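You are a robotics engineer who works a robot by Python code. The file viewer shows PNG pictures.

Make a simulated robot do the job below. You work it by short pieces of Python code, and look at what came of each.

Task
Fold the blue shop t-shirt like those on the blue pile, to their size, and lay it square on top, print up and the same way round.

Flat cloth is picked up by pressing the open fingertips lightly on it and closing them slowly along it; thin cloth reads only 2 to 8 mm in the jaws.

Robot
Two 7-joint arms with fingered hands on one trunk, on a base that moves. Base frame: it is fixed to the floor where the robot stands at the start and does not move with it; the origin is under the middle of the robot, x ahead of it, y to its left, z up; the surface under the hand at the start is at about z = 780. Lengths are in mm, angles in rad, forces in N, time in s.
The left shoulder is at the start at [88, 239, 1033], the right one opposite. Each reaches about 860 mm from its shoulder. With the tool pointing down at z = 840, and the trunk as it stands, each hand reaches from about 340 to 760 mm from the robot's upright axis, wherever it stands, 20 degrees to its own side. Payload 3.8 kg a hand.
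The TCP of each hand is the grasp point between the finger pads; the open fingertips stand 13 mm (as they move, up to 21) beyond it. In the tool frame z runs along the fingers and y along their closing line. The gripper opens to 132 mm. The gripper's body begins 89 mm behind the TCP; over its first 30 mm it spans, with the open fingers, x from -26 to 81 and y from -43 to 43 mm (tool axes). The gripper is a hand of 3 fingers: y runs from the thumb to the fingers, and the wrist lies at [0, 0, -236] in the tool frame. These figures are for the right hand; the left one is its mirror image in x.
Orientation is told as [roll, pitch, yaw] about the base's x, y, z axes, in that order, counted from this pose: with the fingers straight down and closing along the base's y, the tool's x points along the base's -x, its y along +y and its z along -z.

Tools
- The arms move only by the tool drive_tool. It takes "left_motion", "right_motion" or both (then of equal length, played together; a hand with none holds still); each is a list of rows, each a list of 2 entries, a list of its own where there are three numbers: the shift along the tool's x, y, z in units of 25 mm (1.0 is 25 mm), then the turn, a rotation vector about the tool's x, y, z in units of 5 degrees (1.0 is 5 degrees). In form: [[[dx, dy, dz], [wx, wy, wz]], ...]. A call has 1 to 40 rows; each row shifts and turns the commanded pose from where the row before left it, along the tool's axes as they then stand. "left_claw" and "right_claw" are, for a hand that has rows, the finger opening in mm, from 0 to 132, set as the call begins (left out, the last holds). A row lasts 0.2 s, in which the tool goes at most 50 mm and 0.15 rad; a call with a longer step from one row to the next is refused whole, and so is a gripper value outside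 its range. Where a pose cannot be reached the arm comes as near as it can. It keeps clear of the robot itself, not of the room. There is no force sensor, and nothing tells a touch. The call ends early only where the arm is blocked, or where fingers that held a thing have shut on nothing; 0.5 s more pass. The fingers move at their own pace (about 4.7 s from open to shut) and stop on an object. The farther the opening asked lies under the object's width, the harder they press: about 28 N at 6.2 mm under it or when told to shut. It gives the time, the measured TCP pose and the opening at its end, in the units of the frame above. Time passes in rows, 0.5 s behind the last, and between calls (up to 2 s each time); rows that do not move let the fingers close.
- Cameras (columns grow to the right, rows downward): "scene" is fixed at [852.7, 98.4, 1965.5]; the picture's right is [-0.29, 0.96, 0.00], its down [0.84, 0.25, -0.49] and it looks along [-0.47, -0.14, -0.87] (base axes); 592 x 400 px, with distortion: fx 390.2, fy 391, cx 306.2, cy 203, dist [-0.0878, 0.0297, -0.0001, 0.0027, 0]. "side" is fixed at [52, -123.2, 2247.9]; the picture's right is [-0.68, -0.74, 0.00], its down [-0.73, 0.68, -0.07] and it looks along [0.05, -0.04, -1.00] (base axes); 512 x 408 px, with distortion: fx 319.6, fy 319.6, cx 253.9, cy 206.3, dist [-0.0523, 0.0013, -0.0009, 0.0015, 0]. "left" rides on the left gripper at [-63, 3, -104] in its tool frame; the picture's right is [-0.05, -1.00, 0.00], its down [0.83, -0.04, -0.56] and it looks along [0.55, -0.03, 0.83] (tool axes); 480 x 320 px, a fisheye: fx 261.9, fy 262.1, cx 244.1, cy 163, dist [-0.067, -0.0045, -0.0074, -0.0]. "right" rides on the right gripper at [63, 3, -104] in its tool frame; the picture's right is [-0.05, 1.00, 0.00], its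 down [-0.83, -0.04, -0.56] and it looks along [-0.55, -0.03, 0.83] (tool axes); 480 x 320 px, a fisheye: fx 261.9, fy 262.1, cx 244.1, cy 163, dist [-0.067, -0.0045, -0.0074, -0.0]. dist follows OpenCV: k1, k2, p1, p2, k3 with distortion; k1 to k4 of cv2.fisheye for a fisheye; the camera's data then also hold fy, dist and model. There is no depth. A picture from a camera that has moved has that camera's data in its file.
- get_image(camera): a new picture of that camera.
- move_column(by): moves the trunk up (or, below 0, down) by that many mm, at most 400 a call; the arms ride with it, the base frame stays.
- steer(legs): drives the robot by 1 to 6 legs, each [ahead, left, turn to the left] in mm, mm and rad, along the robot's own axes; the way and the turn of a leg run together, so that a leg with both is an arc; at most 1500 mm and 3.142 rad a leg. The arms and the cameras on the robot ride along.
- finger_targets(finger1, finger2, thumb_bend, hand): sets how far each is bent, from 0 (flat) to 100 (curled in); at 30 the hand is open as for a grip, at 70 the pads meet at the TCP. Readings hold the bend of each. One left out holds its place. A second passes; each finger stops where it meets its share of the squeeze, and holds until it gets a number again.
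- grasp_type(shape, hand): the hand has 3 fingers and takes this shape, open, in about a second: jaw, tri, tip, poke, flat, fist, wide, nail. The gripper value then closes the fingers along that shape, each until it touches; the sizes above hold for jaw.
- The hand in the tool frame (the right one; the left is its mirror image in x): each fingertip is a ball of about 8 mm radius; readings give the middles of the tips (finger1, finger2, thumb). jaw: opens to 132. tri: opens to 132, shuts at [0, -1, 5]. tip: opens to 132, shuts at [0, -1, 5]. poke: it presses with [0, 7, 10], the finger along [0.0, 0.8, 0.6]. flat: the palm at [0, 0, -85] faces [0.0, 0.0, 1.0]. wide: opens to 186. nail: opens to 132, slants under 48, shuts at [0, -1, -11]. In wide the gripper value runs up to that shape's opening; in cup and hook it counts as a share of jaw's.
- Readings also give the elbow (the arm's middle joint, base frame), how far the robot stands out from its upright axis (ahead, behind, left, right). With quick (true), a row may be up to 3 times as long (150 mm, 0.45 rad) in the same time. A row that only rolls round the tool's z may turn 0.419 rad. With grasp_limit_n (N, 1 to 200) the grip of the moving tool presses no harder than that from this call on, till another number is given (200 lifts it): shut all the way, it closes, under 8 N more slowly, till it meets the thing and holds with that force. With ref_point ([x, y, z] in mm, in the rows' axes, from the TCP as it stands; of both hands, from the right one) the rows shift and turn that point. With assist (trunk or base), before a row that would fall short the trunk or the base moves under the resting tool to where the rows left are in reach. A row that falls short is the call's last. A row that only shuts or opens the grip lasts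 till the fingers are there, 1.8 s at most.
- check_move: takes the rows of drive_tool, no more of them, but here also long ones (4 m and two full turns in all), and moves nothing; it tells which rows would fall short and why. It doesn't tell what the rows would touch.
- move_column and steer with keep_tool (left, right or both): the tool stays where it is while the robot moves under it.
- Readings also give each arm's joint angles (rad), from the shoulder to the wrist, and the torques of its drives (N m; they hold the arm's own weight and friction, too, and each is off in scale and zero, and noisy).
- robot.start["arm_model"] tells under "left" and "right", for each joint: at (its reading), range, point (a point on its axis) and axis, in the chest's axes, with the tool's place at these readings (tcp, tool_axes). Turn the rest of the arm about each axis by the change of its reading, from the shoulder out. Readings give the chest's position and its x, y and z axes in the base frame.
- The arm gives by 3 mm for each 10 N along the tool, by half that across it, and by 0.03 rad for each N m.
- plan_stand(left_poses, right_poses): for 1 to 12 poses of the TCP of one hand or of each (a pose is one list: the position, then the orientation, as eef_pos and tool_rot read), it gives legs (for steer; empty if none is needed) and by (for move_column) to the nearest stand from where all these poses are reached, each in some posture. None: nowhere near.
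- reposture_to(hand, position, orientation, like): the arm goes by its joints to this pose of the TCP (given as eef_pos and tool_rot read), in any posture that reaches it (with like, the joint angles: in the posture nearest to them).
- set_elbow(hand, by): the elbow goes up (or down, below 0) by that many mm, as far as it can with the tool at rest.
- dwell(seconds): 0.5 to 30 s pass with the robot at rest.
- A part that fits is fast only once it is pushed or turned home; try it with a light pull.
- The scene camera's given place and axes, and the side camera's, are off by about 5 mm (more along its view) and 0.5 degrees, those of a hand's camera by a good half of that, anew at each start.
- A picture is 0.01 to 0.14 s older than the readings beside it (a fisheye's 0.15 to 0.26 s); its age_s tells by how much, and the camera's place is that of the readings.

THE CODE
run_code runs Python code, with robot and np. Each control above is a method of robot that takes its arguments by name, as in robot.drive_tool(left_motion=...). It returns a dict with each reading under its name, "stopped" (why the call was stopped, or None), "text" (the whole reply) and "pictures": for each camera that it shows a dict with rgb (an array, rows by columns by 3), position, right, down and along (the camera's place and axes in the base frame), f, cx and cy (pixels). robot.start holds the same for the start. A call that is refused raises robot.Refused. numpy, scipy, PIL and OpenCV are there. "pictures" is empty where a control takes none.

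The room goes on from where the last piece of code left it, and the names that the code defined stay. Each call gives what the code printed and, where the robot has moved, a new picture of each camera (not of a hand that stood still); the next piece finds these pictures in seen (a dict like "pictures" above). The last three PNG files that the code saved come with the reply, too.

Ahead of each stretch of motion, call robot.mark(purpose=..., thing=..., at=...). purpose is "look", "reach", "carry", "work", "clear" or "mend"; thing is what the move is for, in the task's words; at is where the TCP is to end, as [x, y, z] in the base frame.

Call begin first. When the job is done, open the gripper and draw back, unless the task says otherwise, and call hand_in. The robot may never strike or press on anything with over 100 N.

Request:
begin()

```text
The code runs in /workdir/runs/start0.
time_s: 0.0
left_eef_pos: [377.1, 371.7, 1004.5]
left_tool_rot: [0.0, -0.009, 0.002]
left_opening: 131.9
left_shape: jaw
left_bend: [30.0, 30.0, 30.0]
left_fingertips: [[-12.8, 74.0, 5.1], [12.4, 74.8, 4.7], [0.1, -75.0, 3.9]]
left_joint angles: [1.164, 1.976, -0.168, 2.028, -1.044, 1.806, -0.876]
left_joint torques: [7.28, 6.38, 4.31, -4.12, 0.01, 0.0, -0.06]
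left_elbow: [138.8, 535.0, 1155.0]
right_eef_pos: [437.6, -55.7, 1048.9]
right_tool_rot: [0.004, 0.003, -0.003]
right_opening: 131.9
right_shape: jaw
right_bend: [30.0, 30.0, 30.0]
right_fingertips: [[11.4, 73.4, 5.4], [-12.5, 74.0, 4.4], [-0.2, -73.9, 4.1]]
right_joint angles: [2.59, 0.981, -1.414, 1.721, 2.147, -1.705, -0.227]
right_joint torques: [19.71, 2.26, 4.53, -2.21, 0.05, 0.37, -0.21]
right_elbow: [347.0, -335.8, 1228.9]
trunk travel left (down, up): [-343.0, 139.0]
robot x, y, heading: [-3.1, -1.5, 0.004]
stands out: [480.0, 280.0, 610.0, 390.0]
chest position: [48.0, 0.1, 1042.3]
chest axes: [[0.8692, 0.0, -0.4945], [0.0, 1.0, 0.0], [0.4945, 0.0, 0.8692]]
at 0 s; pictures: scene, right, left, side
```

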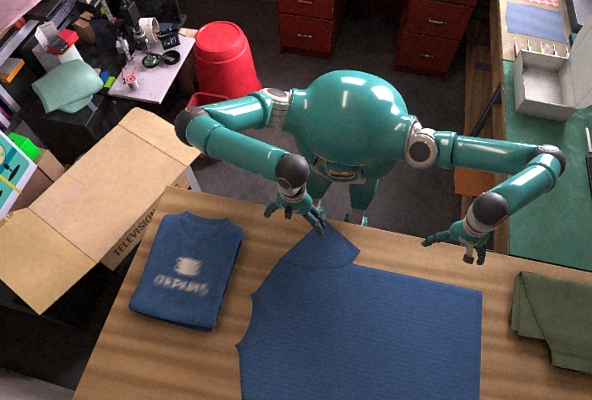

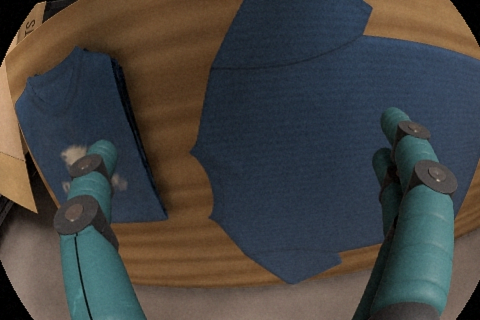

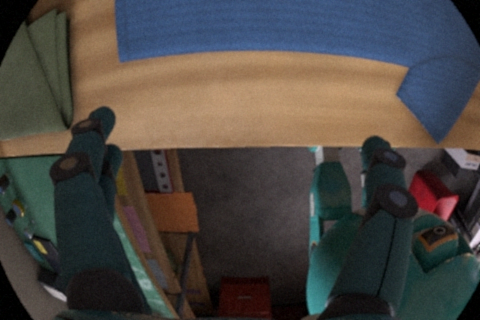

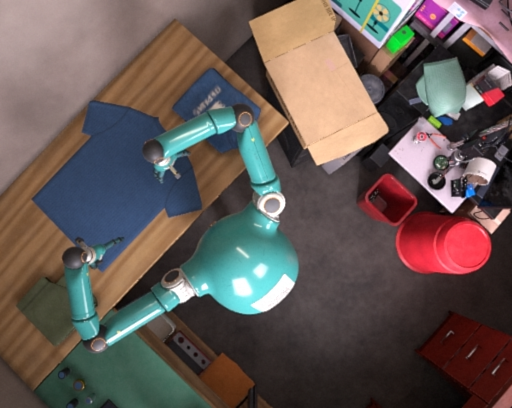

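```python
import cv2, json
from PIL import Image
print(robot.start.keys())
P=robot.start['pictures']
for k,v in P.items():
    print(k,{a:(b if a!='rgb' else b.shape) for a,b in v.items()})
print(robot.start['arm_model'])
for k in ['scene','side','right']:
    im=Image.fromarray(P[k]['rgb']); im.resize((im.width*3,im.height*3),Image.LANCZOS).save(f'{k}_big.png')
```

```text
dict_keys(['stopped', 'text', 'time_s', 'left_eef_pos', 'left_tool_rot', 'left_opening', 'left_shape', 'left_bend', 'left_fingertips', 'left_joint angles', 'left_joint torques', 'left_elbow', 'right_eef_pos', 'right_tool_rot', 'right_opening', 'right_shape', 'right_bend', 'right_fingertips', 'right_joint angles', 'right_joint torques', 'right_elbow', 'trunk travel left (down, up)', 'robot x, y, heading', 'stands out', 'chest position', 'chest axes', 'pictures', 'arm_model'])
scene {'position': array([ 852.7,   98.4, 1965.5]), 'right': array([-0.2874,  0.9578,  0.    ]), 'down': array([ 0.8356,  0.2508, -0.4887]), 'along': array([-0.4681, -0.1405, -0.8725]), 'f': 390.2, 'cx': 306.2, 'cy': 203.0, 'fy': 391.0, 'dist': array([-0.0878,  0.0297, -0.0001,  0.0027,  0.    ]), 'model': 'radial', 'age_s': 0.031, 'rgb': (400, 592, 3)}
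right {'position': array([ 374.7,  -52.8, 1152.9]), 'right': array([0.055 , 0.9985, 0.0028]), 'down': array([ 0.8321, -0.0474,  0.5526]), 'along': array([ 0.5519, -0.0281, -0.8334]), 'f': 261.9, 'cx': 244.1, 'cy': 163.0, 'fy': 262.1, 'dist': array([-0.067 , -0.0045, -0.0074, -0.    ]), 'model': 'fisheye', 'age_s': 0.172, 'rgb': (320, 480, 3)}
left {'position': array([ 438.6,  374.1, 1109.4]), 'right': array([ 5.430e-02, -9.986e-01, -5.000e-04]), 'down': array([-0.8354, -0.0457,  0.5478]), 'along': array([-0.547 , -0.0293, -0.8367]), 'f': 261.9, 'cx': 244.1, 'cy': 163.0, 'fy': 262.1, 'dist': array([-0.067 , -0.0045, -0.0074, -0.    ]), 'model': 'fisheye', 'age_s': 0.184, 'rgb': (320, 480, 3)}
side {'position': array([  52. , -123.2, 2247.9]), 'right': array([-0.6769, -0.7361,  0.    ]), 'down': array([-0.7345,  0.6754, -0.0656]), 'along': array([ 0.0483, -0.0444, -0.9978]), 'f': 319.6, 'cx': 253.9, 'cy': 206.3, 'fy': 319.6, 'dist': array([-0.0523,  0.0013, -0.0009,  0.0015,  0.    ]), 'model': 'radial', 'age_s': 0.023, 'rgb': (408, 512, 3)}
{'left': {'at': [1.16344, 1.97606, -0.16773, 2.02737, -1.04301, 1.80676, -0.87616], 'range': [[-1.15192, 2.96706], [-0.40143, 2.56563], [-2.56563, 2.56563], [0.03491, 2.51327], [-2.86234, 2.86234], [-2.00713, 2.00713], [-3.00197, 3.00197]], 'point': [[20.0, 173.9, 0.0], [38.7, 239.3, 11.8], [29.4, 330.0, 44.0], [23.7, 534.8, 143.2], [78.7, 497.5, 217.6], [185.9, 371.8, 334.4], [213.5, 371.8, 286.9]], 'axis': [[0.0, -0.9553, -0.2955], [0.3962, -0.2713, 0.8772], [0.0964, -0.9378, -0.3336], [0.8342, 0.259, -0.4869], [-0.5299, 0.6211, -0.5775], [0.5522, 0.7695, 0.3209], [-0.502, -0.0005, 0.8649]], 'slides': [False, False, False, False, False, False, False], 'tcp': [304.6, 371.9, 130.0], 'tool_axes': [[-0.8649, -0.0019, -0.502], [-0.0019, 1.0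, -0.0006], [0.502, 0.0005, -0.8649]]}, 'right': {'at': [2.59007, 0.98105, -1.41424, 1.72159, 2.14641, -1.70501, -0.22672], 'range': [[-1.15192, 2.96706], [-0.40143, 2.56563], [-2.56563, 2.56563], [0.03491, 2.51327], [-2.86234, 2.86234], [-2.00713, 2.00713], [-3.00197, 3.00197]], 'point': [[20.0, -173.9, 0.0], [30.7, -231.8, 36.1], [70.1, -271.0, 115.2], [167.7, -335.6, 310.4], [192.8, -251.5, 357.9], [219.0, -56.4, 404.5], [246.1, -56.2, 356.6]], 'axis': [[0.0, -0.9553, 0.2955], [0.8517, -0.1549, -0.5006], [0.4072, -0.4059, 0.8182], [-0.8927, 0.0126, 0.4505], [0.1297, 0.9645, 0.2302], [0.8479, -0.2283, 0.4784], [0.492, 0.0028, -0.8706]], 'slides': [False, False, False, False, False, False, False], 'tcp': [335.3, -55.7, 198.7], 'tool_axes': [[-0.8706, 0.0036, -0.492], [0.0017, 1.0, 0.0042], [0.492, 0.0028, -0.8706]]}}
at 0 s; pictures: scene_big.png, side_big.png, right_big.png
```

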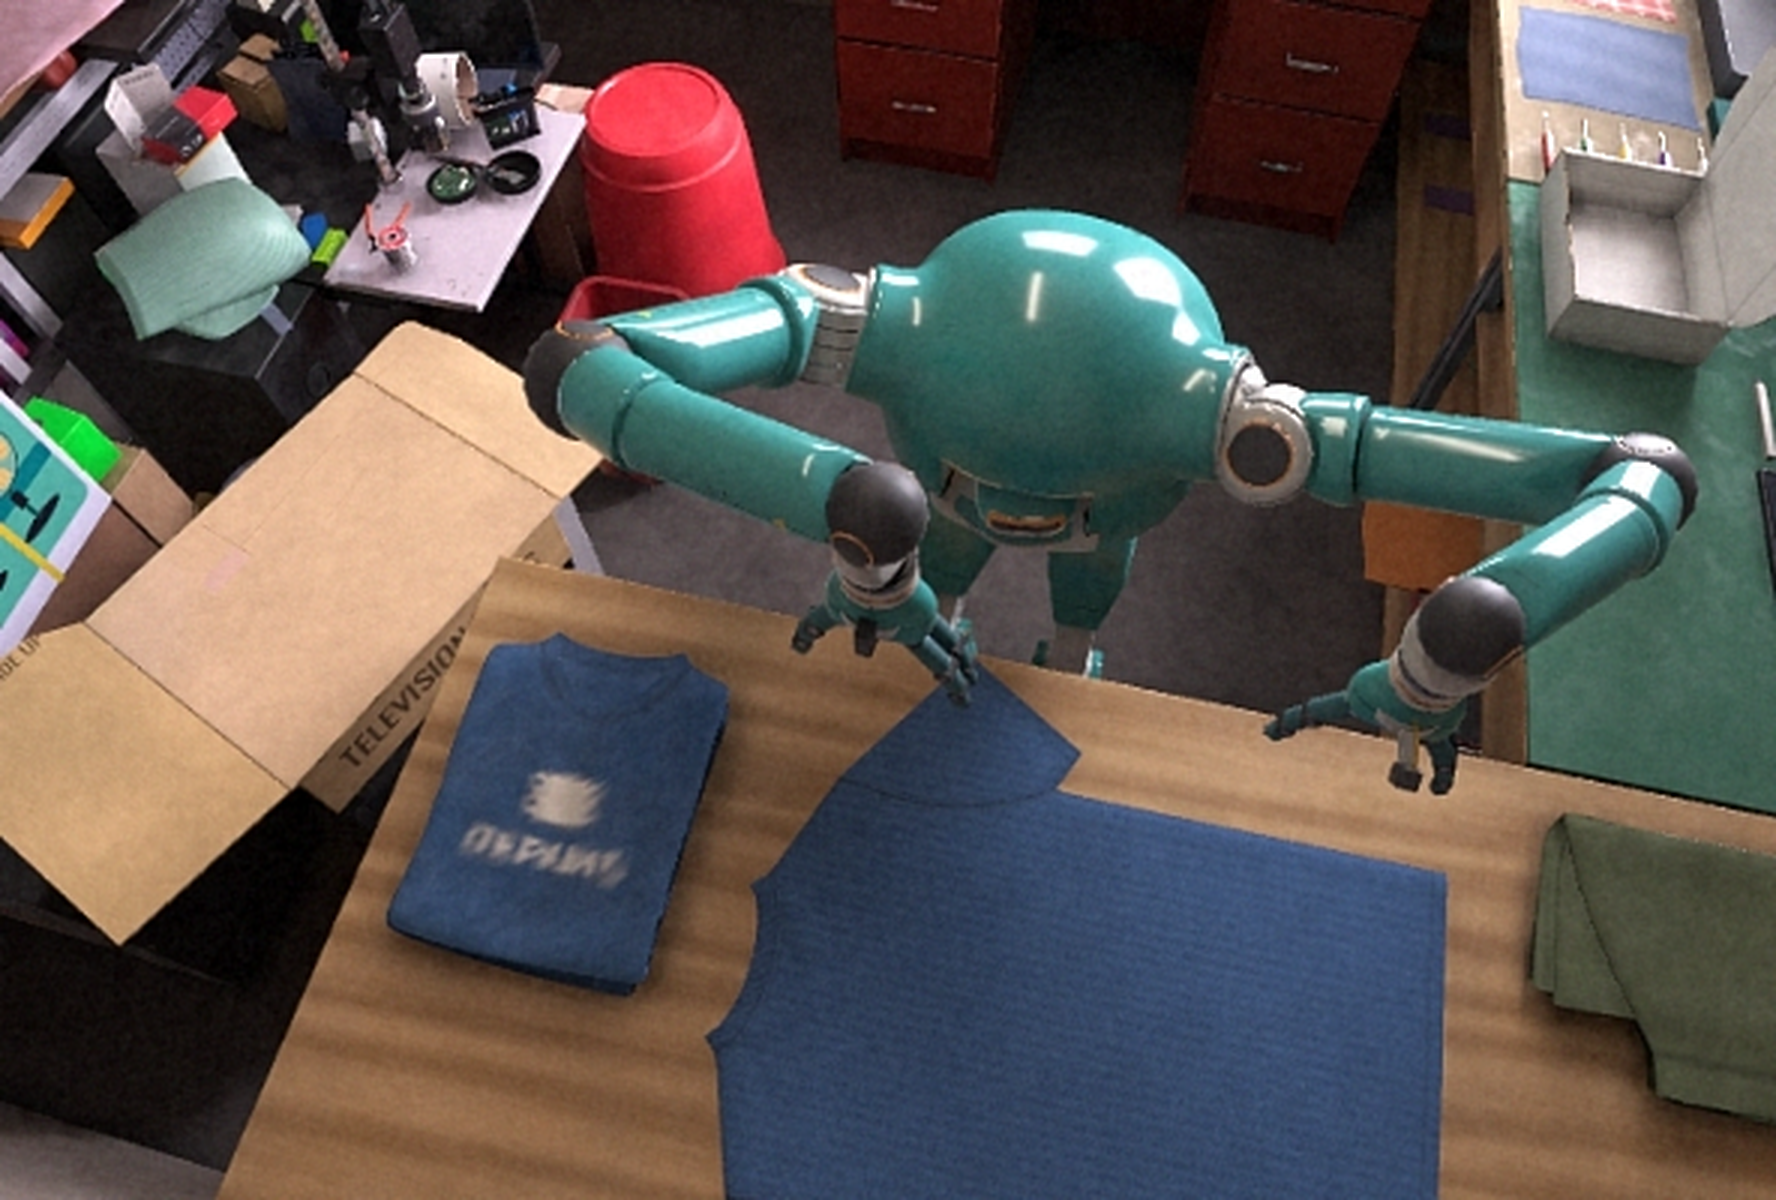

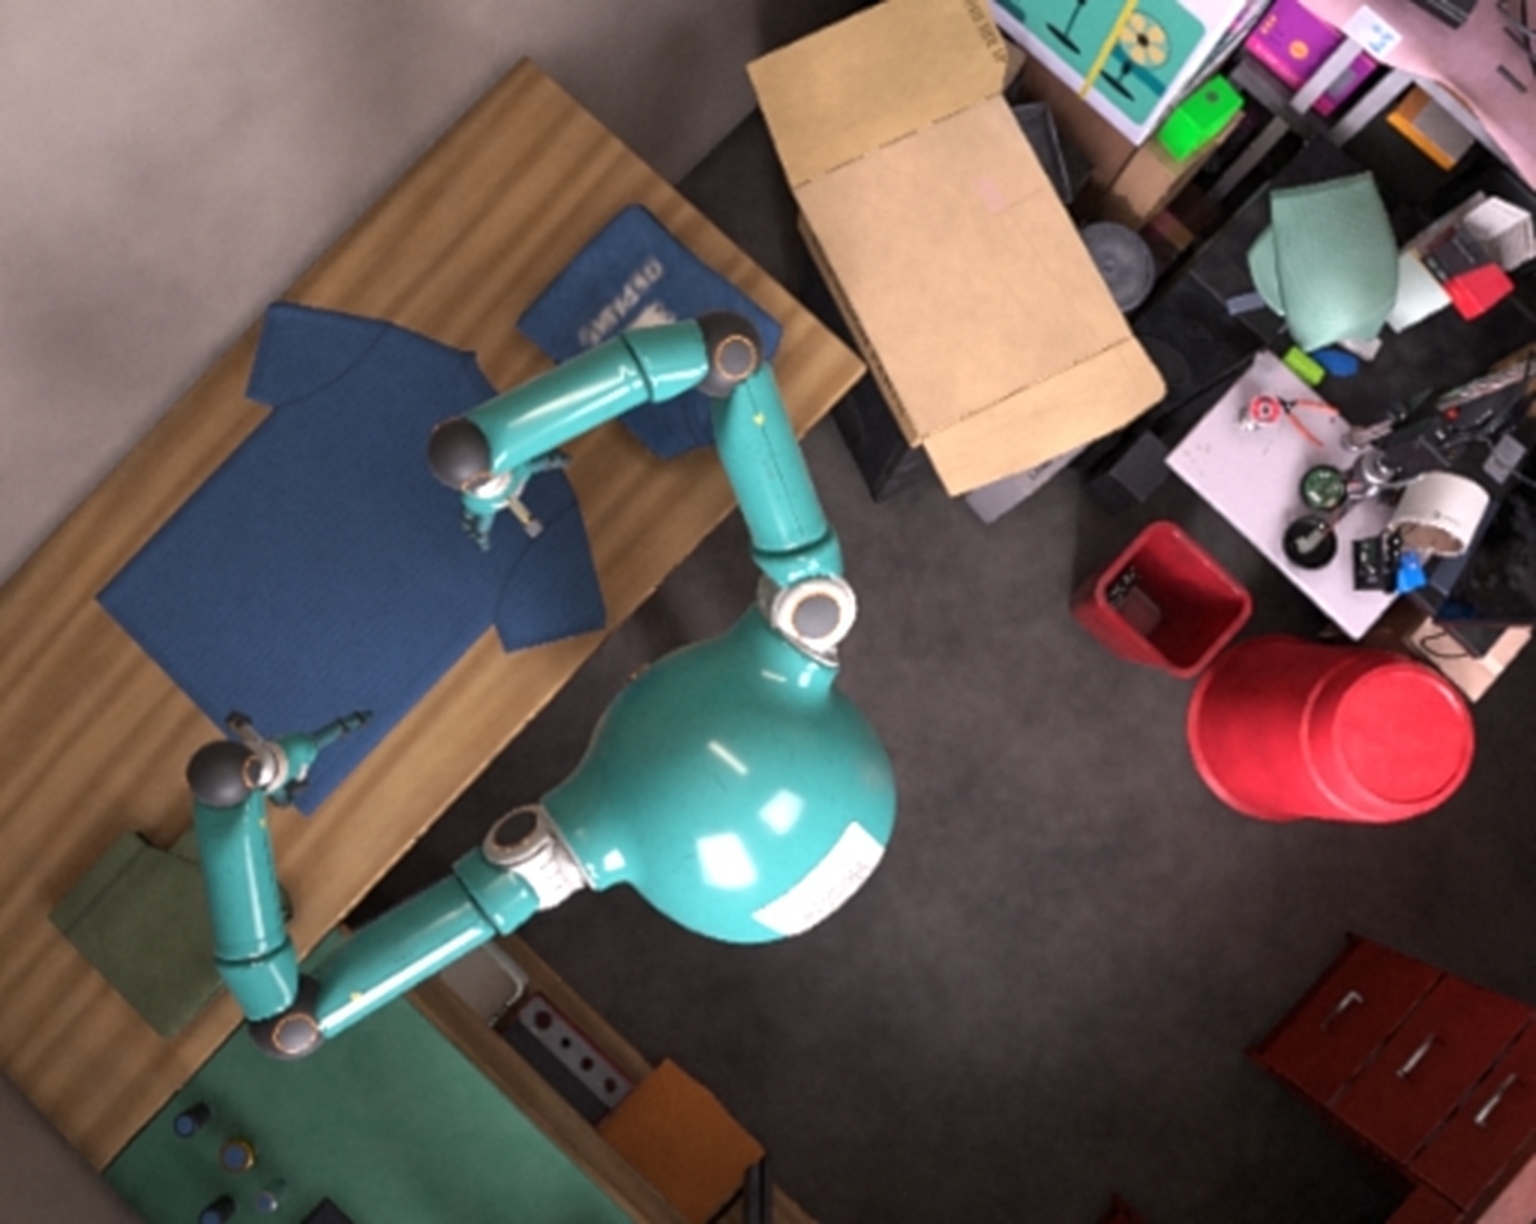

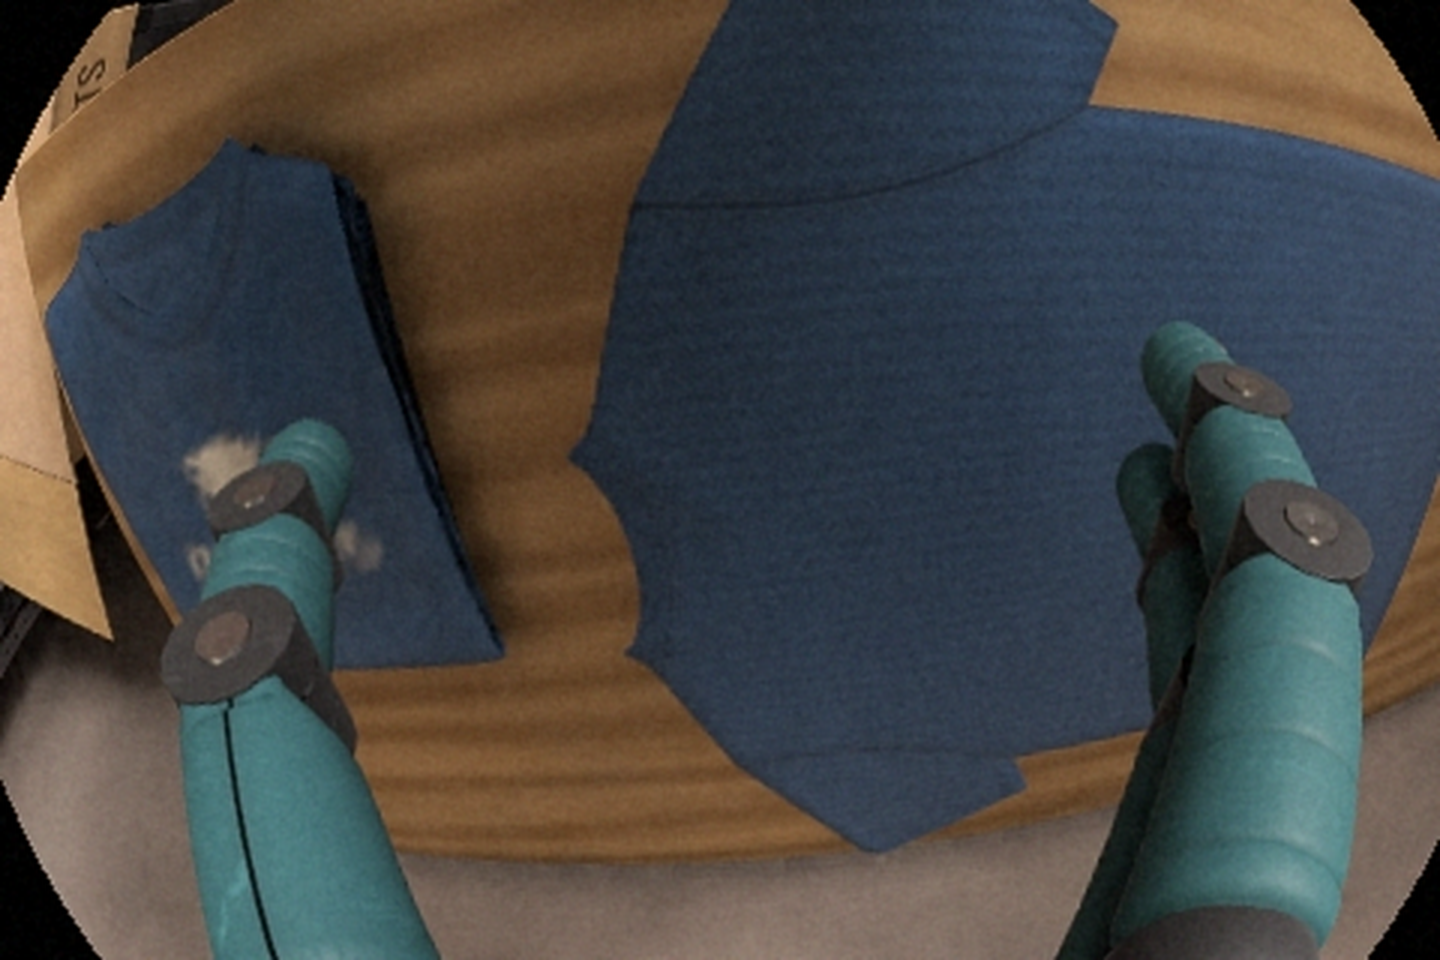

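```python
from scipy.spatial.transform import Rotation as Rot
def camR(c): return np.array([c['right'],c['down'],c['along']],float)
def proj(c,X):
    X=np.asarray(X,float); sh=X.shape[:-1]; p=(X.reshape(-1,3)-c['position'])@camR(c).T
    d=c['dist']
    if c['model']=='fisheye':
        r=np.hypot(p[:,0],p[:,1]); th=np.arctan2(r,p[:,2])
        td=th*(1+d[0]*th**2+d[1]*th**4+d[2]*th**6+d[3]*th**8)
        s=td/np.maximum(r,1e-9); x=p[:,0]*s;y=p[:,1]*s
        bad=th>1.3
    else:
        a=p[:,0]/p[:,2];b=p[:,1]/p[:,2];r2=a*a+b*b
        k=1+d[0]*r2+d[1]*r2**2+d[4]*r2**3
        x=a*k+2*d[2]*a*b+d[3]*(r2+2*a*a); y=b*k+d[2]*(r2+2*b*b)+2*d[3]*a*b
        bad=(p[:,2]<=0)|(r2>2)
    uv=np.stack([c['f']*x+c['cx'],c['fy']*y+c['cy']],1); uv[bad]=-1e4
    return uv.reshape(sh+(2,))
def ray(c,uv):
    uv=np.asarray(uv,float).reshape(-1,1,2)
    K=np.array([[c['f'],0,c['cx']],[0,c['fy'],c['cy']],[0,0,1]])
    if c['model']=='fisheye': n=cv2.fisheye.undistortPoints(uv,K,np.array(c['dist'],float))
    else: n=cv2.undistortPoints(uv,K,np.array(c['dist'],float))
    n=n.reshape(-1,2); d=np.c_[n,np.ones(len(n))]@camR(c)
    return d/np.linalg.norm(d,axis=1,keepdims=True)
def onz(c,uv,z=780):
    d=ray(c,uv); t=(z-c['position'][2])/d[:,2]
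    return c['position']+d*t[:,None]
def tri(cs,uvs):
    A=np.zeros((3,3));b=np.zeros(3);ds=[]
    for c,uv in zip(cs,uvs):
        d=ray(c,uv)[0];M=np.eye(3)-np.outer(d,d);A+=M;b+=M@c['position'];ds.append(M)
    X=np.linalg.solve(A,b)
    return X,[round(float(np.linalg.norm(M@(X-c['position']))),1) for M,c in zip(ds,cs)]
def ortho(c,z=780,xr=(150,1150),yr=(-700,850),s=1.0,grid=100,gain=1.0,name=None):
    # up = +x, left = +y
    xs=np.arange(xr[1],xr[0],-1/s);ys=np.arange(yr[1],yr[0],-1/s)
    X,Y=np.meshgrid(xs,ys,indexing='ij')
    uv=proj(c,np.stack([X,Y,np.full_like(X,z)],-1)).astype(np.float32)
    im=cv2.remap(c['rgb'],uv[...,0],uv[...,1],cv2.INTER_CUBIC)
    im=np.clip(im.astype(float)*gain,0,255).astype(np.uint8)
    if grid:
        o=im.copy()
        for x in range(int(np.ceil(xr[0]/grid)*grid),xr[1]+1,grid):
            r=int((xr[1]-x)*s);cv2.line(o,(0,r),(im.shape[1],r),(255,255,255),1)
        for y in range(int(np.ceil(yr[0]/grid)*grid),yr[1]+1,grid):
            r=int((yr[1]-y)*s);cv2.line(o,(r,0),(r,im.shape[0]),(255,255,255),1)
        im=cv2.addWeighted(o,0.25,im,0.75,0)
        for x in range(int(np.ceil(xr[0]/grid)*grid),xr[1]+1,grid):
            cv2.putText(im,str(x),(2,int((xr[1]-x)*s)-2),0,0.45,(255,255,0),1)
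        for y in range(int(np.ceil(yr[0]/grid)*grid),yr[1]+1,grid):
            cv2.putText(im,str(y),(int((yr[1]-y)*s)+2,12),0,0.45,(255,255,0),1)
    if name: Image.fromarray(im).save(name)
    return im
for k in ['scene','side','right']: ortho(P[k],name=f'o_{k}.png',gain=1.3)
```

```text
at 0 s; pictures: o_scene.png, o_side.png, o_right.png
```

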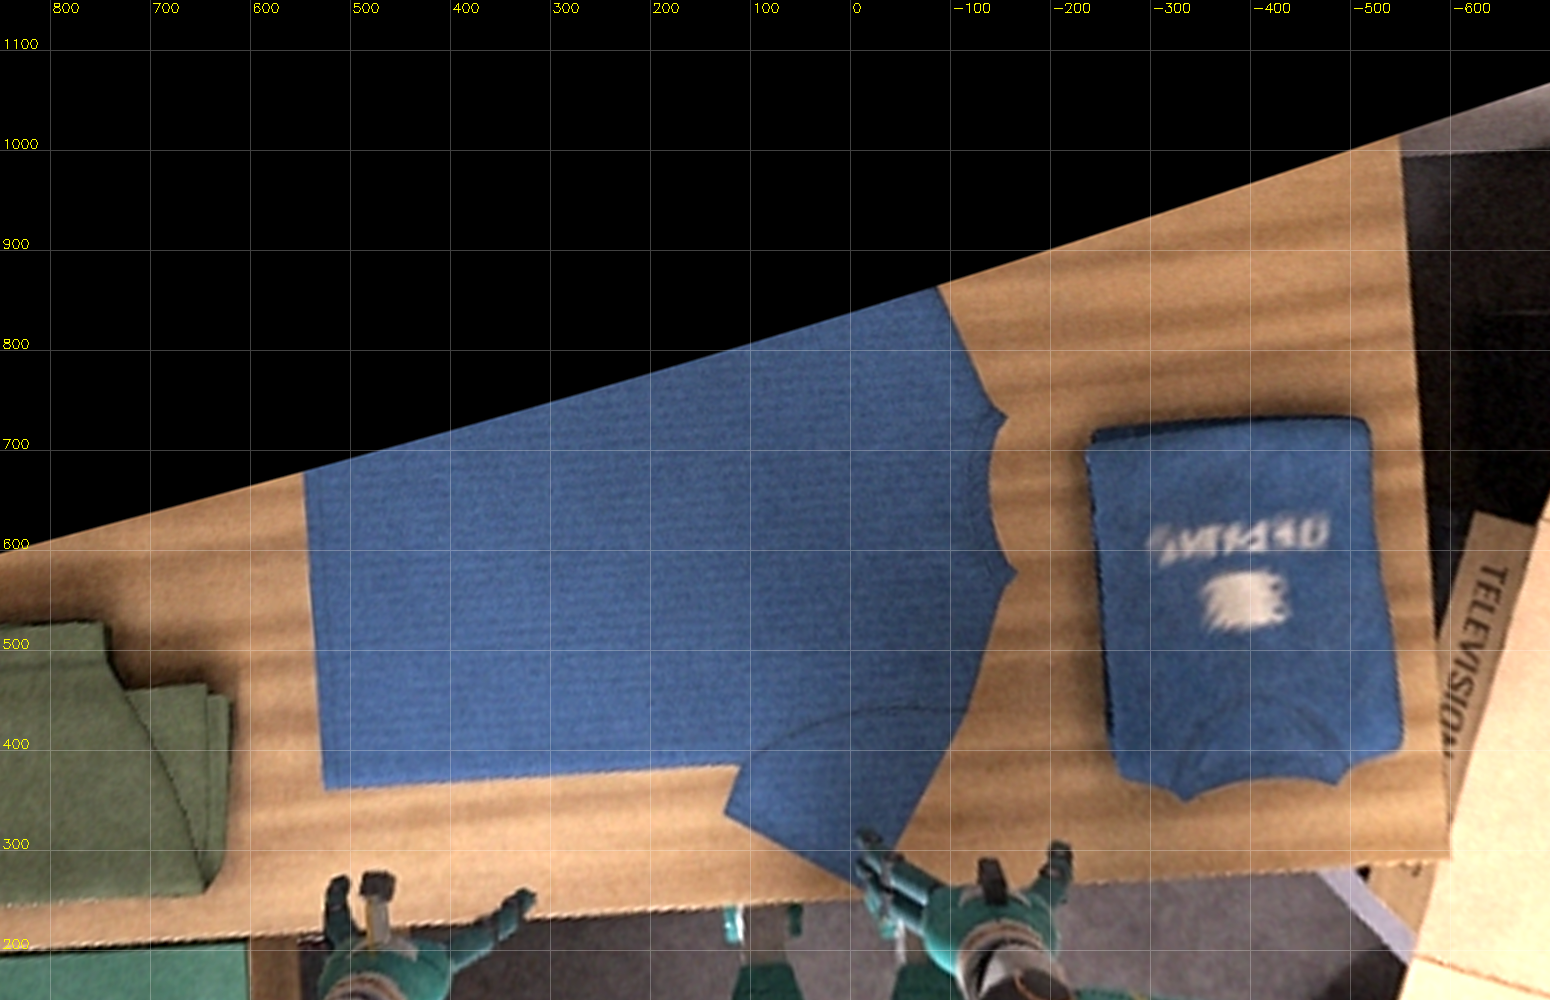

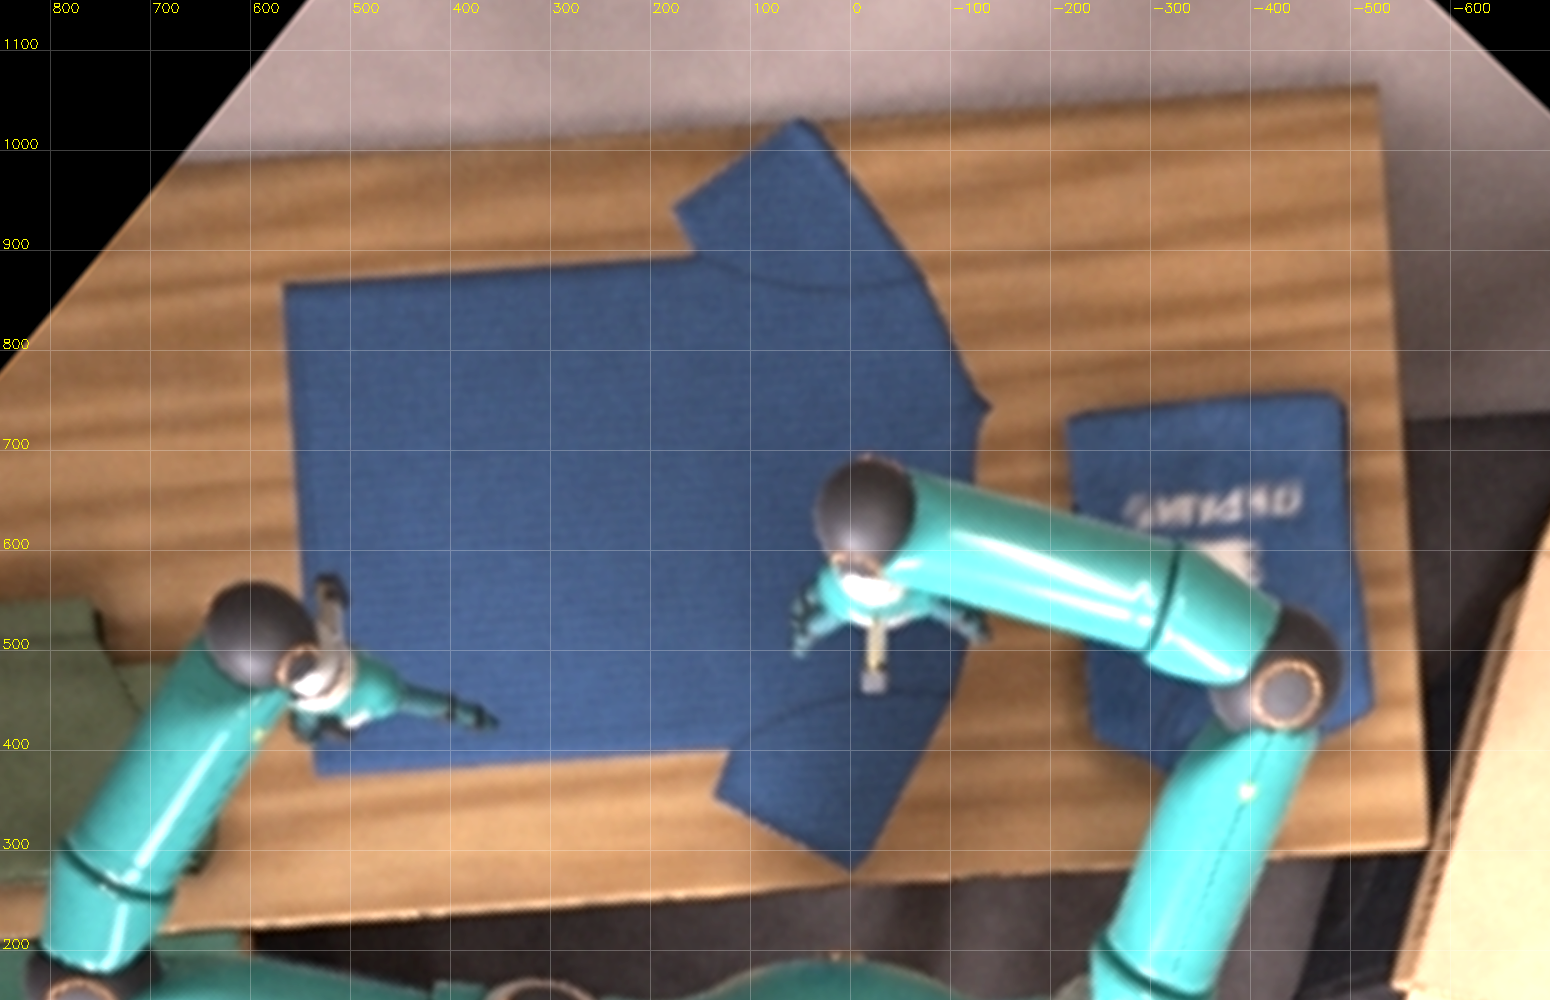

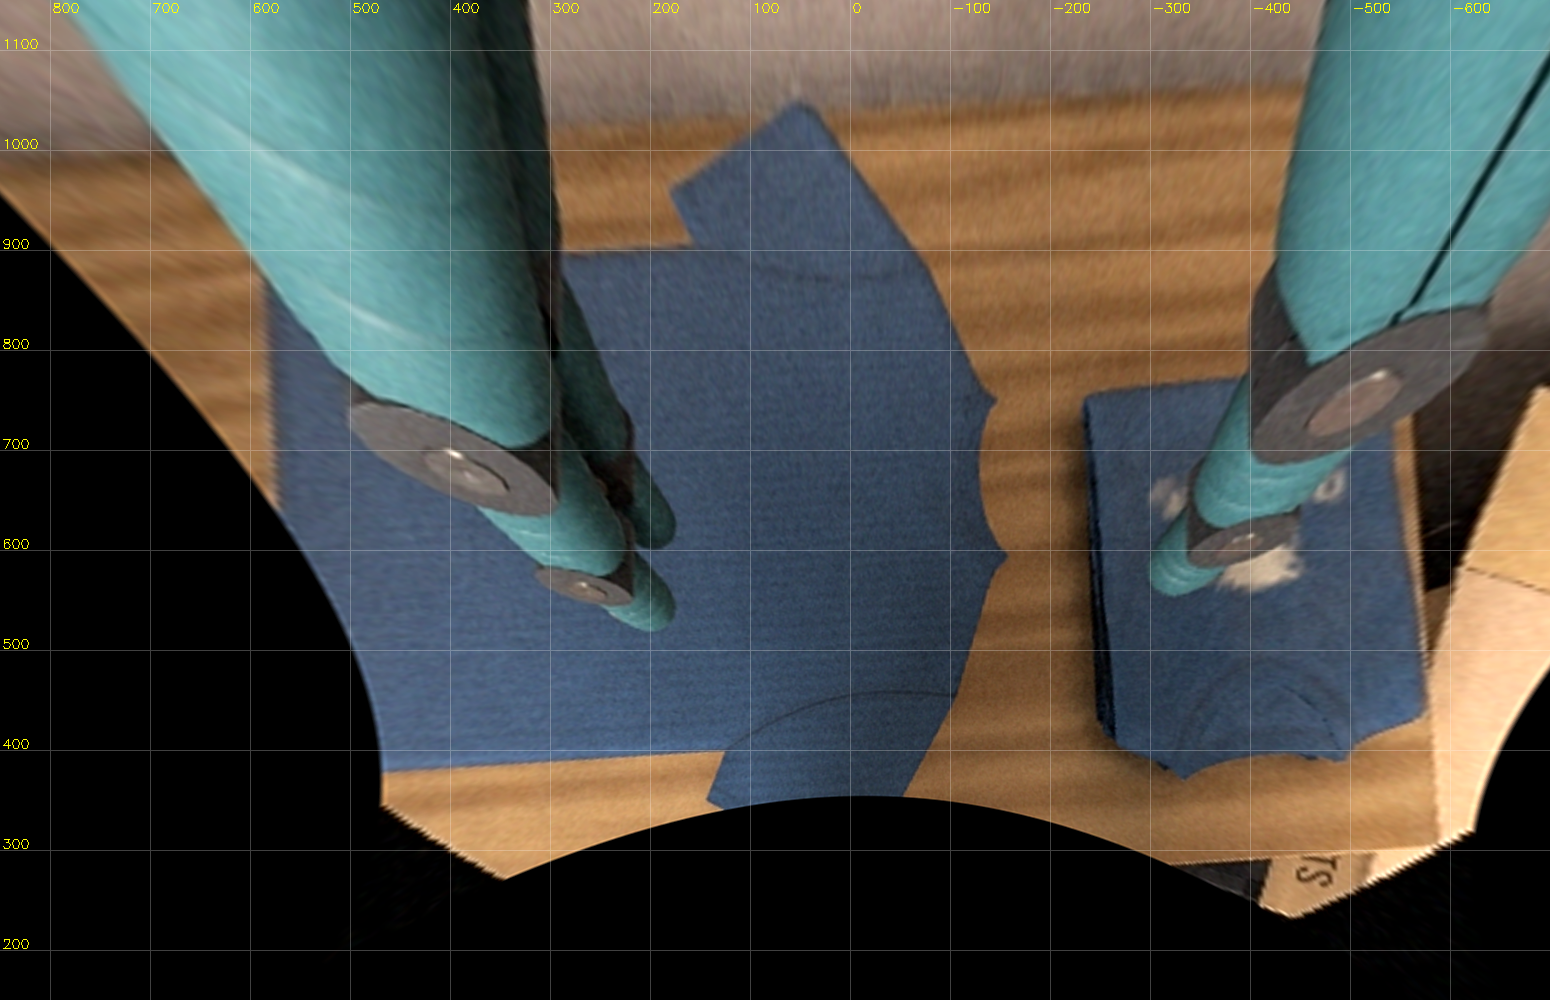

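```python
im=Image.fromarray(np.clip(P['left']['rgb']*1.3,0,255).astype(np.uint8)); im.resize((im.width*3,im.height*3),Image.LANCZOS).save('left_big.png')
im=Image.fromarray(np.clip(P['scene']['rgb'][60:260,240:460]*1.5,0,255).astype(np.uint8)); im.resize((im.width*6,im.height*6),Image.LANCZOS).save('sc_crop.png')
ortho(P['left'],name='o_left.png')
def ps(l,r):
    try:
        kw={}
        if l: kw['left_poses']=l
        if r: kw['right_poses']=r
        o=robot.plan_stand(**kw); print(o['text'] if o else o)
    except Exception as e: print('ERR',e)
ps([[850,550,790,0,0,0]],[[980,70,790,0,0,0]])
ps([[850,550,790,0,-0.6,0]],[[980,70,790,0,-0.6,0]])
ps([[850,550,790,0,-0.6,0]],None)
ps(None,[[980,70,790,0,-0.6,0]])
ps([[390,520,790,0,0,0],[600,520,790,0,0,0]],[[310,20,790,0,0,0],[720,20,790,0,0,0]])
```

```text
legs: None
by: None
legs: [[225.0, 300.0, 0.0], [0.0, 0.0, 0.262]]
by: 100.0
legs: [[150.0, 225.0, 0.0]]
by: 0.0
legs: [[150.0, 150.0, 0.0], [0.0, 0.0, 0.524]]
by: 0.0
legs: [[0.0, 150.0, 0.0], [0.0, 0.0, 0.262]]
by: -200.0
at 0 s; pictures: scene, side, left_big.png, sc_crop.png, o_left.png
```

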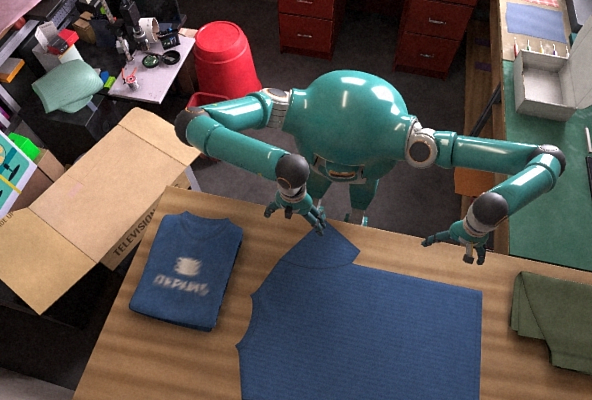

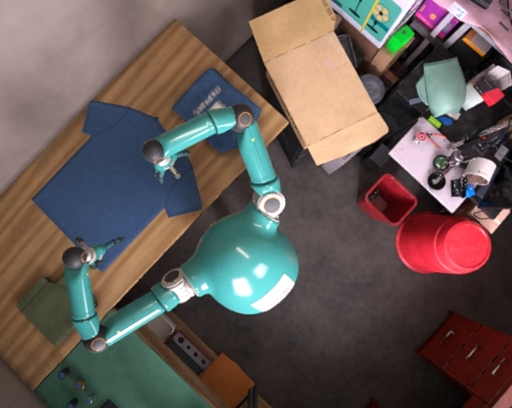

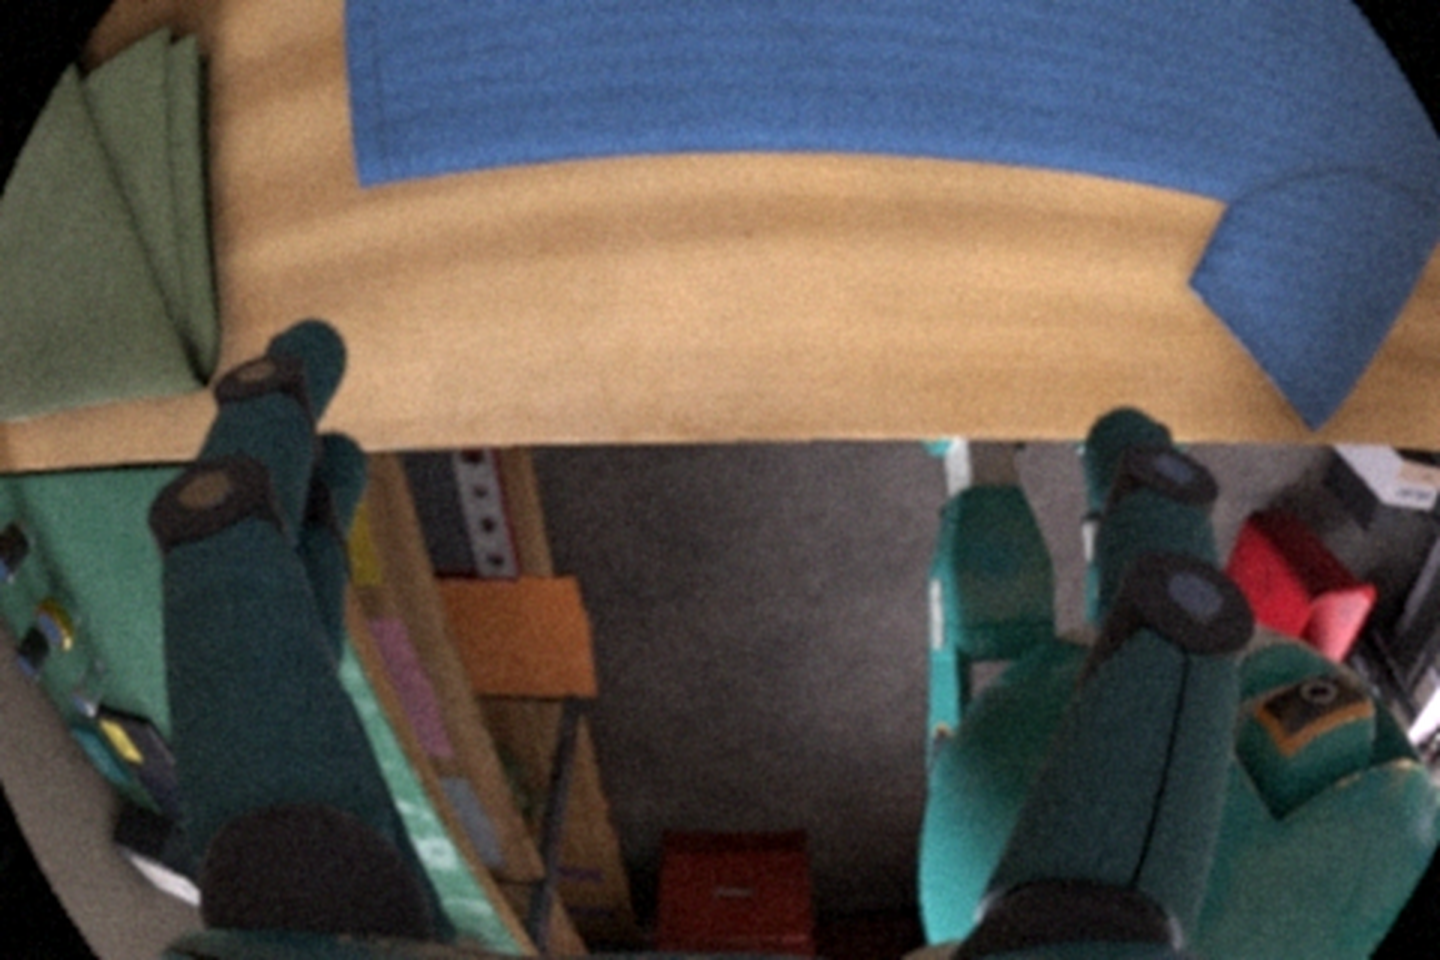

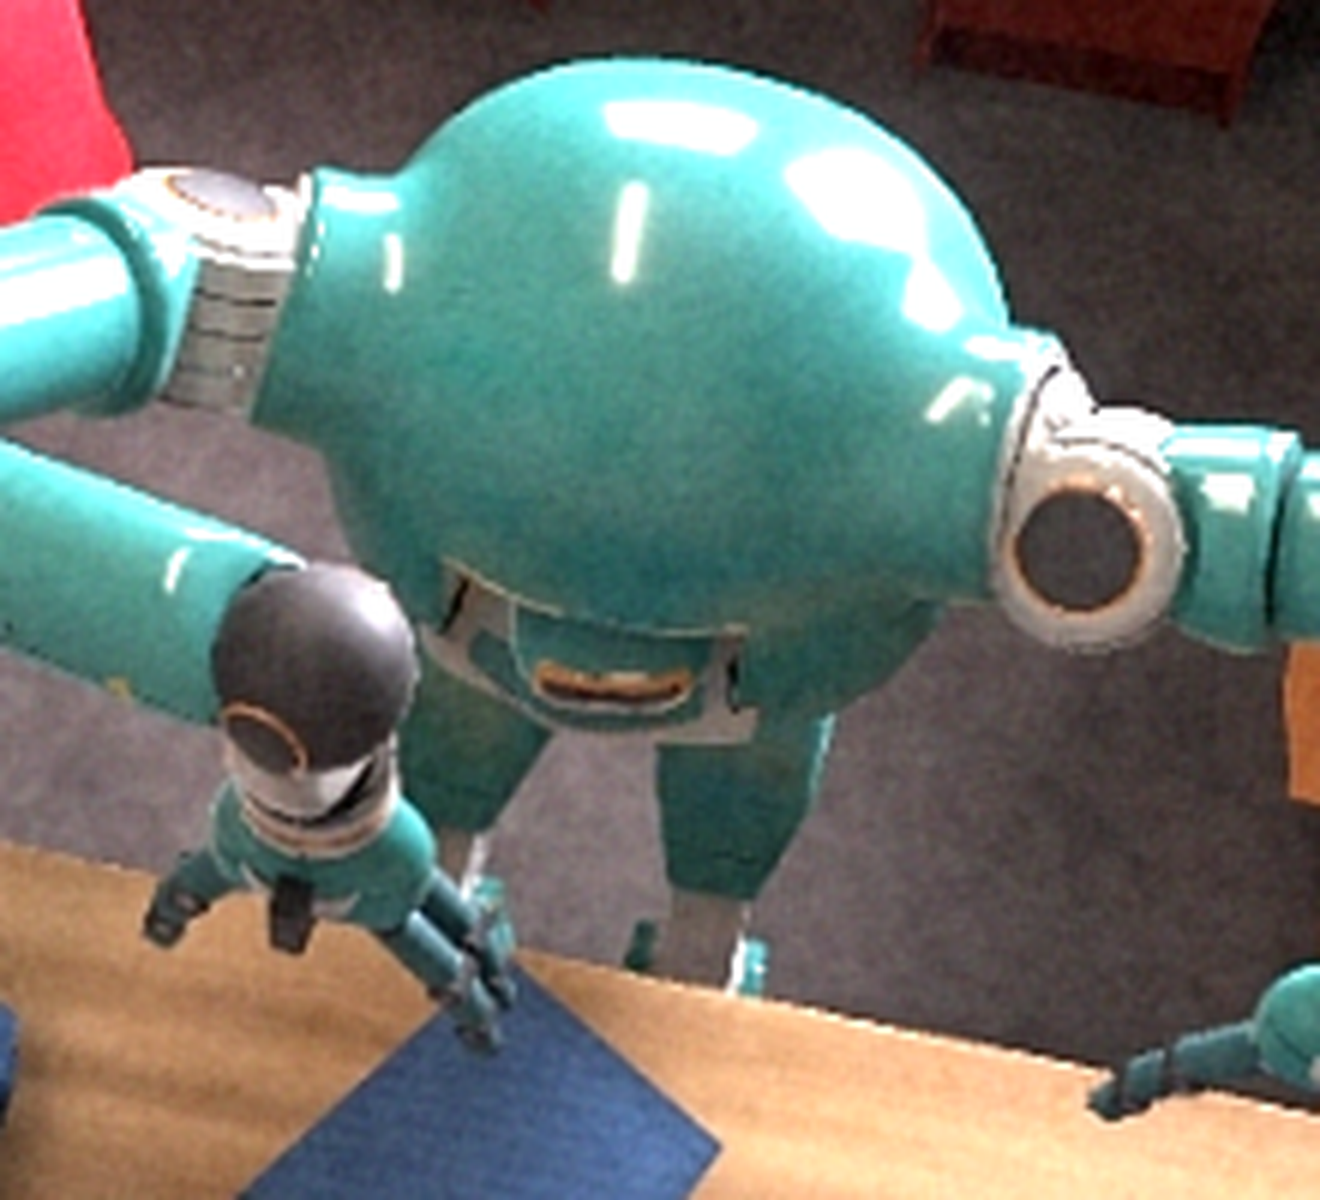

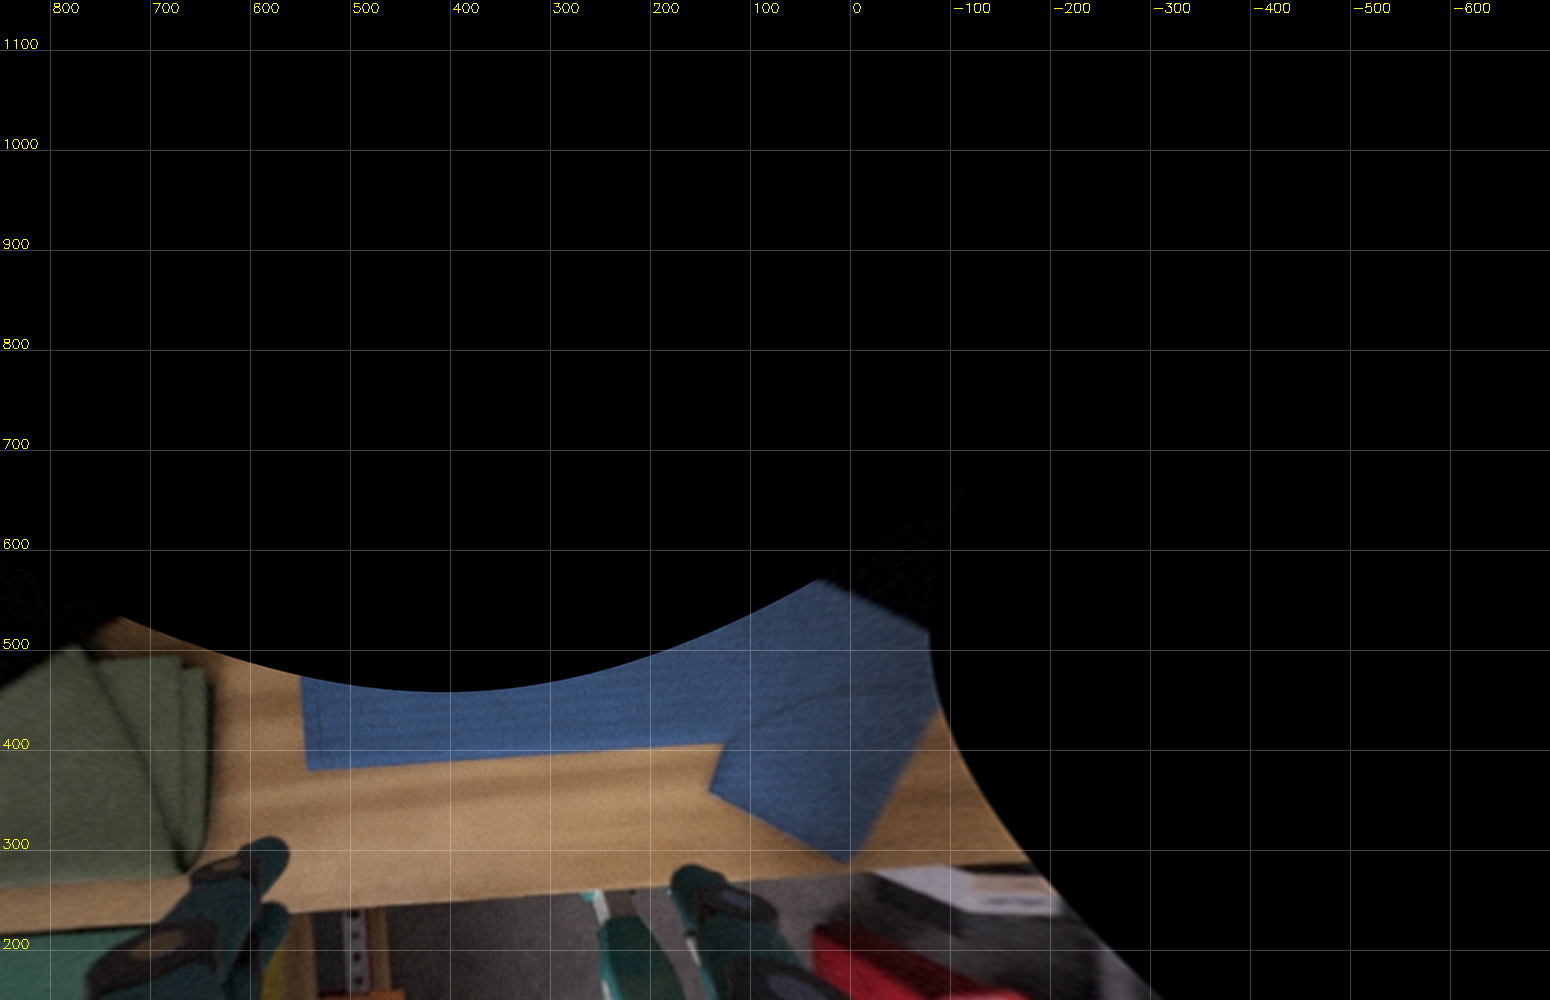

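```python
def crops(items,name,half=14,z=10,gain=1.3):
    tiles=[]
    for lab,c,uv in items:
        u,v=uv
        M=np.array([[1/z,0,u-half],[0,1/z,v-half]],np.float32)
        t=cv2.warpAffine(c['rgb'],M,(2*half*z,2*half*z),flags=cv2.INTER_CUBIC|cv2.WARP_INVERSE_MAP)
        t=np.clip(t*float(gain),0,255).astype(np.uint8)
        cv2.drawMarker(t,(half*z,half*z),(255,0,0),cv2.MARKER_CROSS,14,1)
        cv2.putText(t,f'{lab} {u:.1f},{v:.1f}',(3,14),0,0.5,(255,255,0),1); tiles.append(t)
    n=5
    while len(tiles)%n: tiles.append(np.zeros_like(tiles[0]))
    Image.fromarray(np.vstack([np.hstack(tiles[i:i+n]) for i in range(0,len(tiles),n)])).save(name)
F={'A':{'scene':(361,526),'side':(375,535),'left':(381,542)},
 'B':{'scene':(385,110),'side':(401,122),'right':(399,124),'left':(407,127)},
 'C':{'scene':(336,126),'side':(354,137),'right':(350,143),'left':(359,141)},
 'D':{'side':(279,-2),'left':(286,2)},
 'E':{'scene':(577,-167),'right':(594,-157)},
 'F':{'scene':(733,-157),'side':(743,-141),'right':(750,-147)},
 'G':{'side':(943,176),'right':(961,180)},
 'J':{'side':(895,155),'right':(905,157)},
 'I':{'scene':(292,-600),'side':(303,-577)}}
UV={k:{c:proj(P[c],[*p,780]) for c,p in v.items()} for k,v in F.items()}
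crops([(k+c,P[c],uv) for k,v in UV.items() for c,uv in v.items()],'cr.png')
def Rtool(rpy): return Rot.from_euler('xyz',rpy).as_matrix()@np.diag([-1.,1,-1])
S=robot.start
tips={h:np.array(S[h+'_eef_pos'])+np.array(S[h+'_fingertips'])@Rtool(S[h+'_tool_rot']).T for h in ['left','right']}
crops([(h[0]+str(i)+c,P[c],proj(P[c],tips[h][i])) for c in ['scene','side','own'] for h in tips for i in range(3) for c in [c if c!='own' else h]],'cr2.png')
```

```text
at 0 s; pictures: cr.png, cr2.png
```

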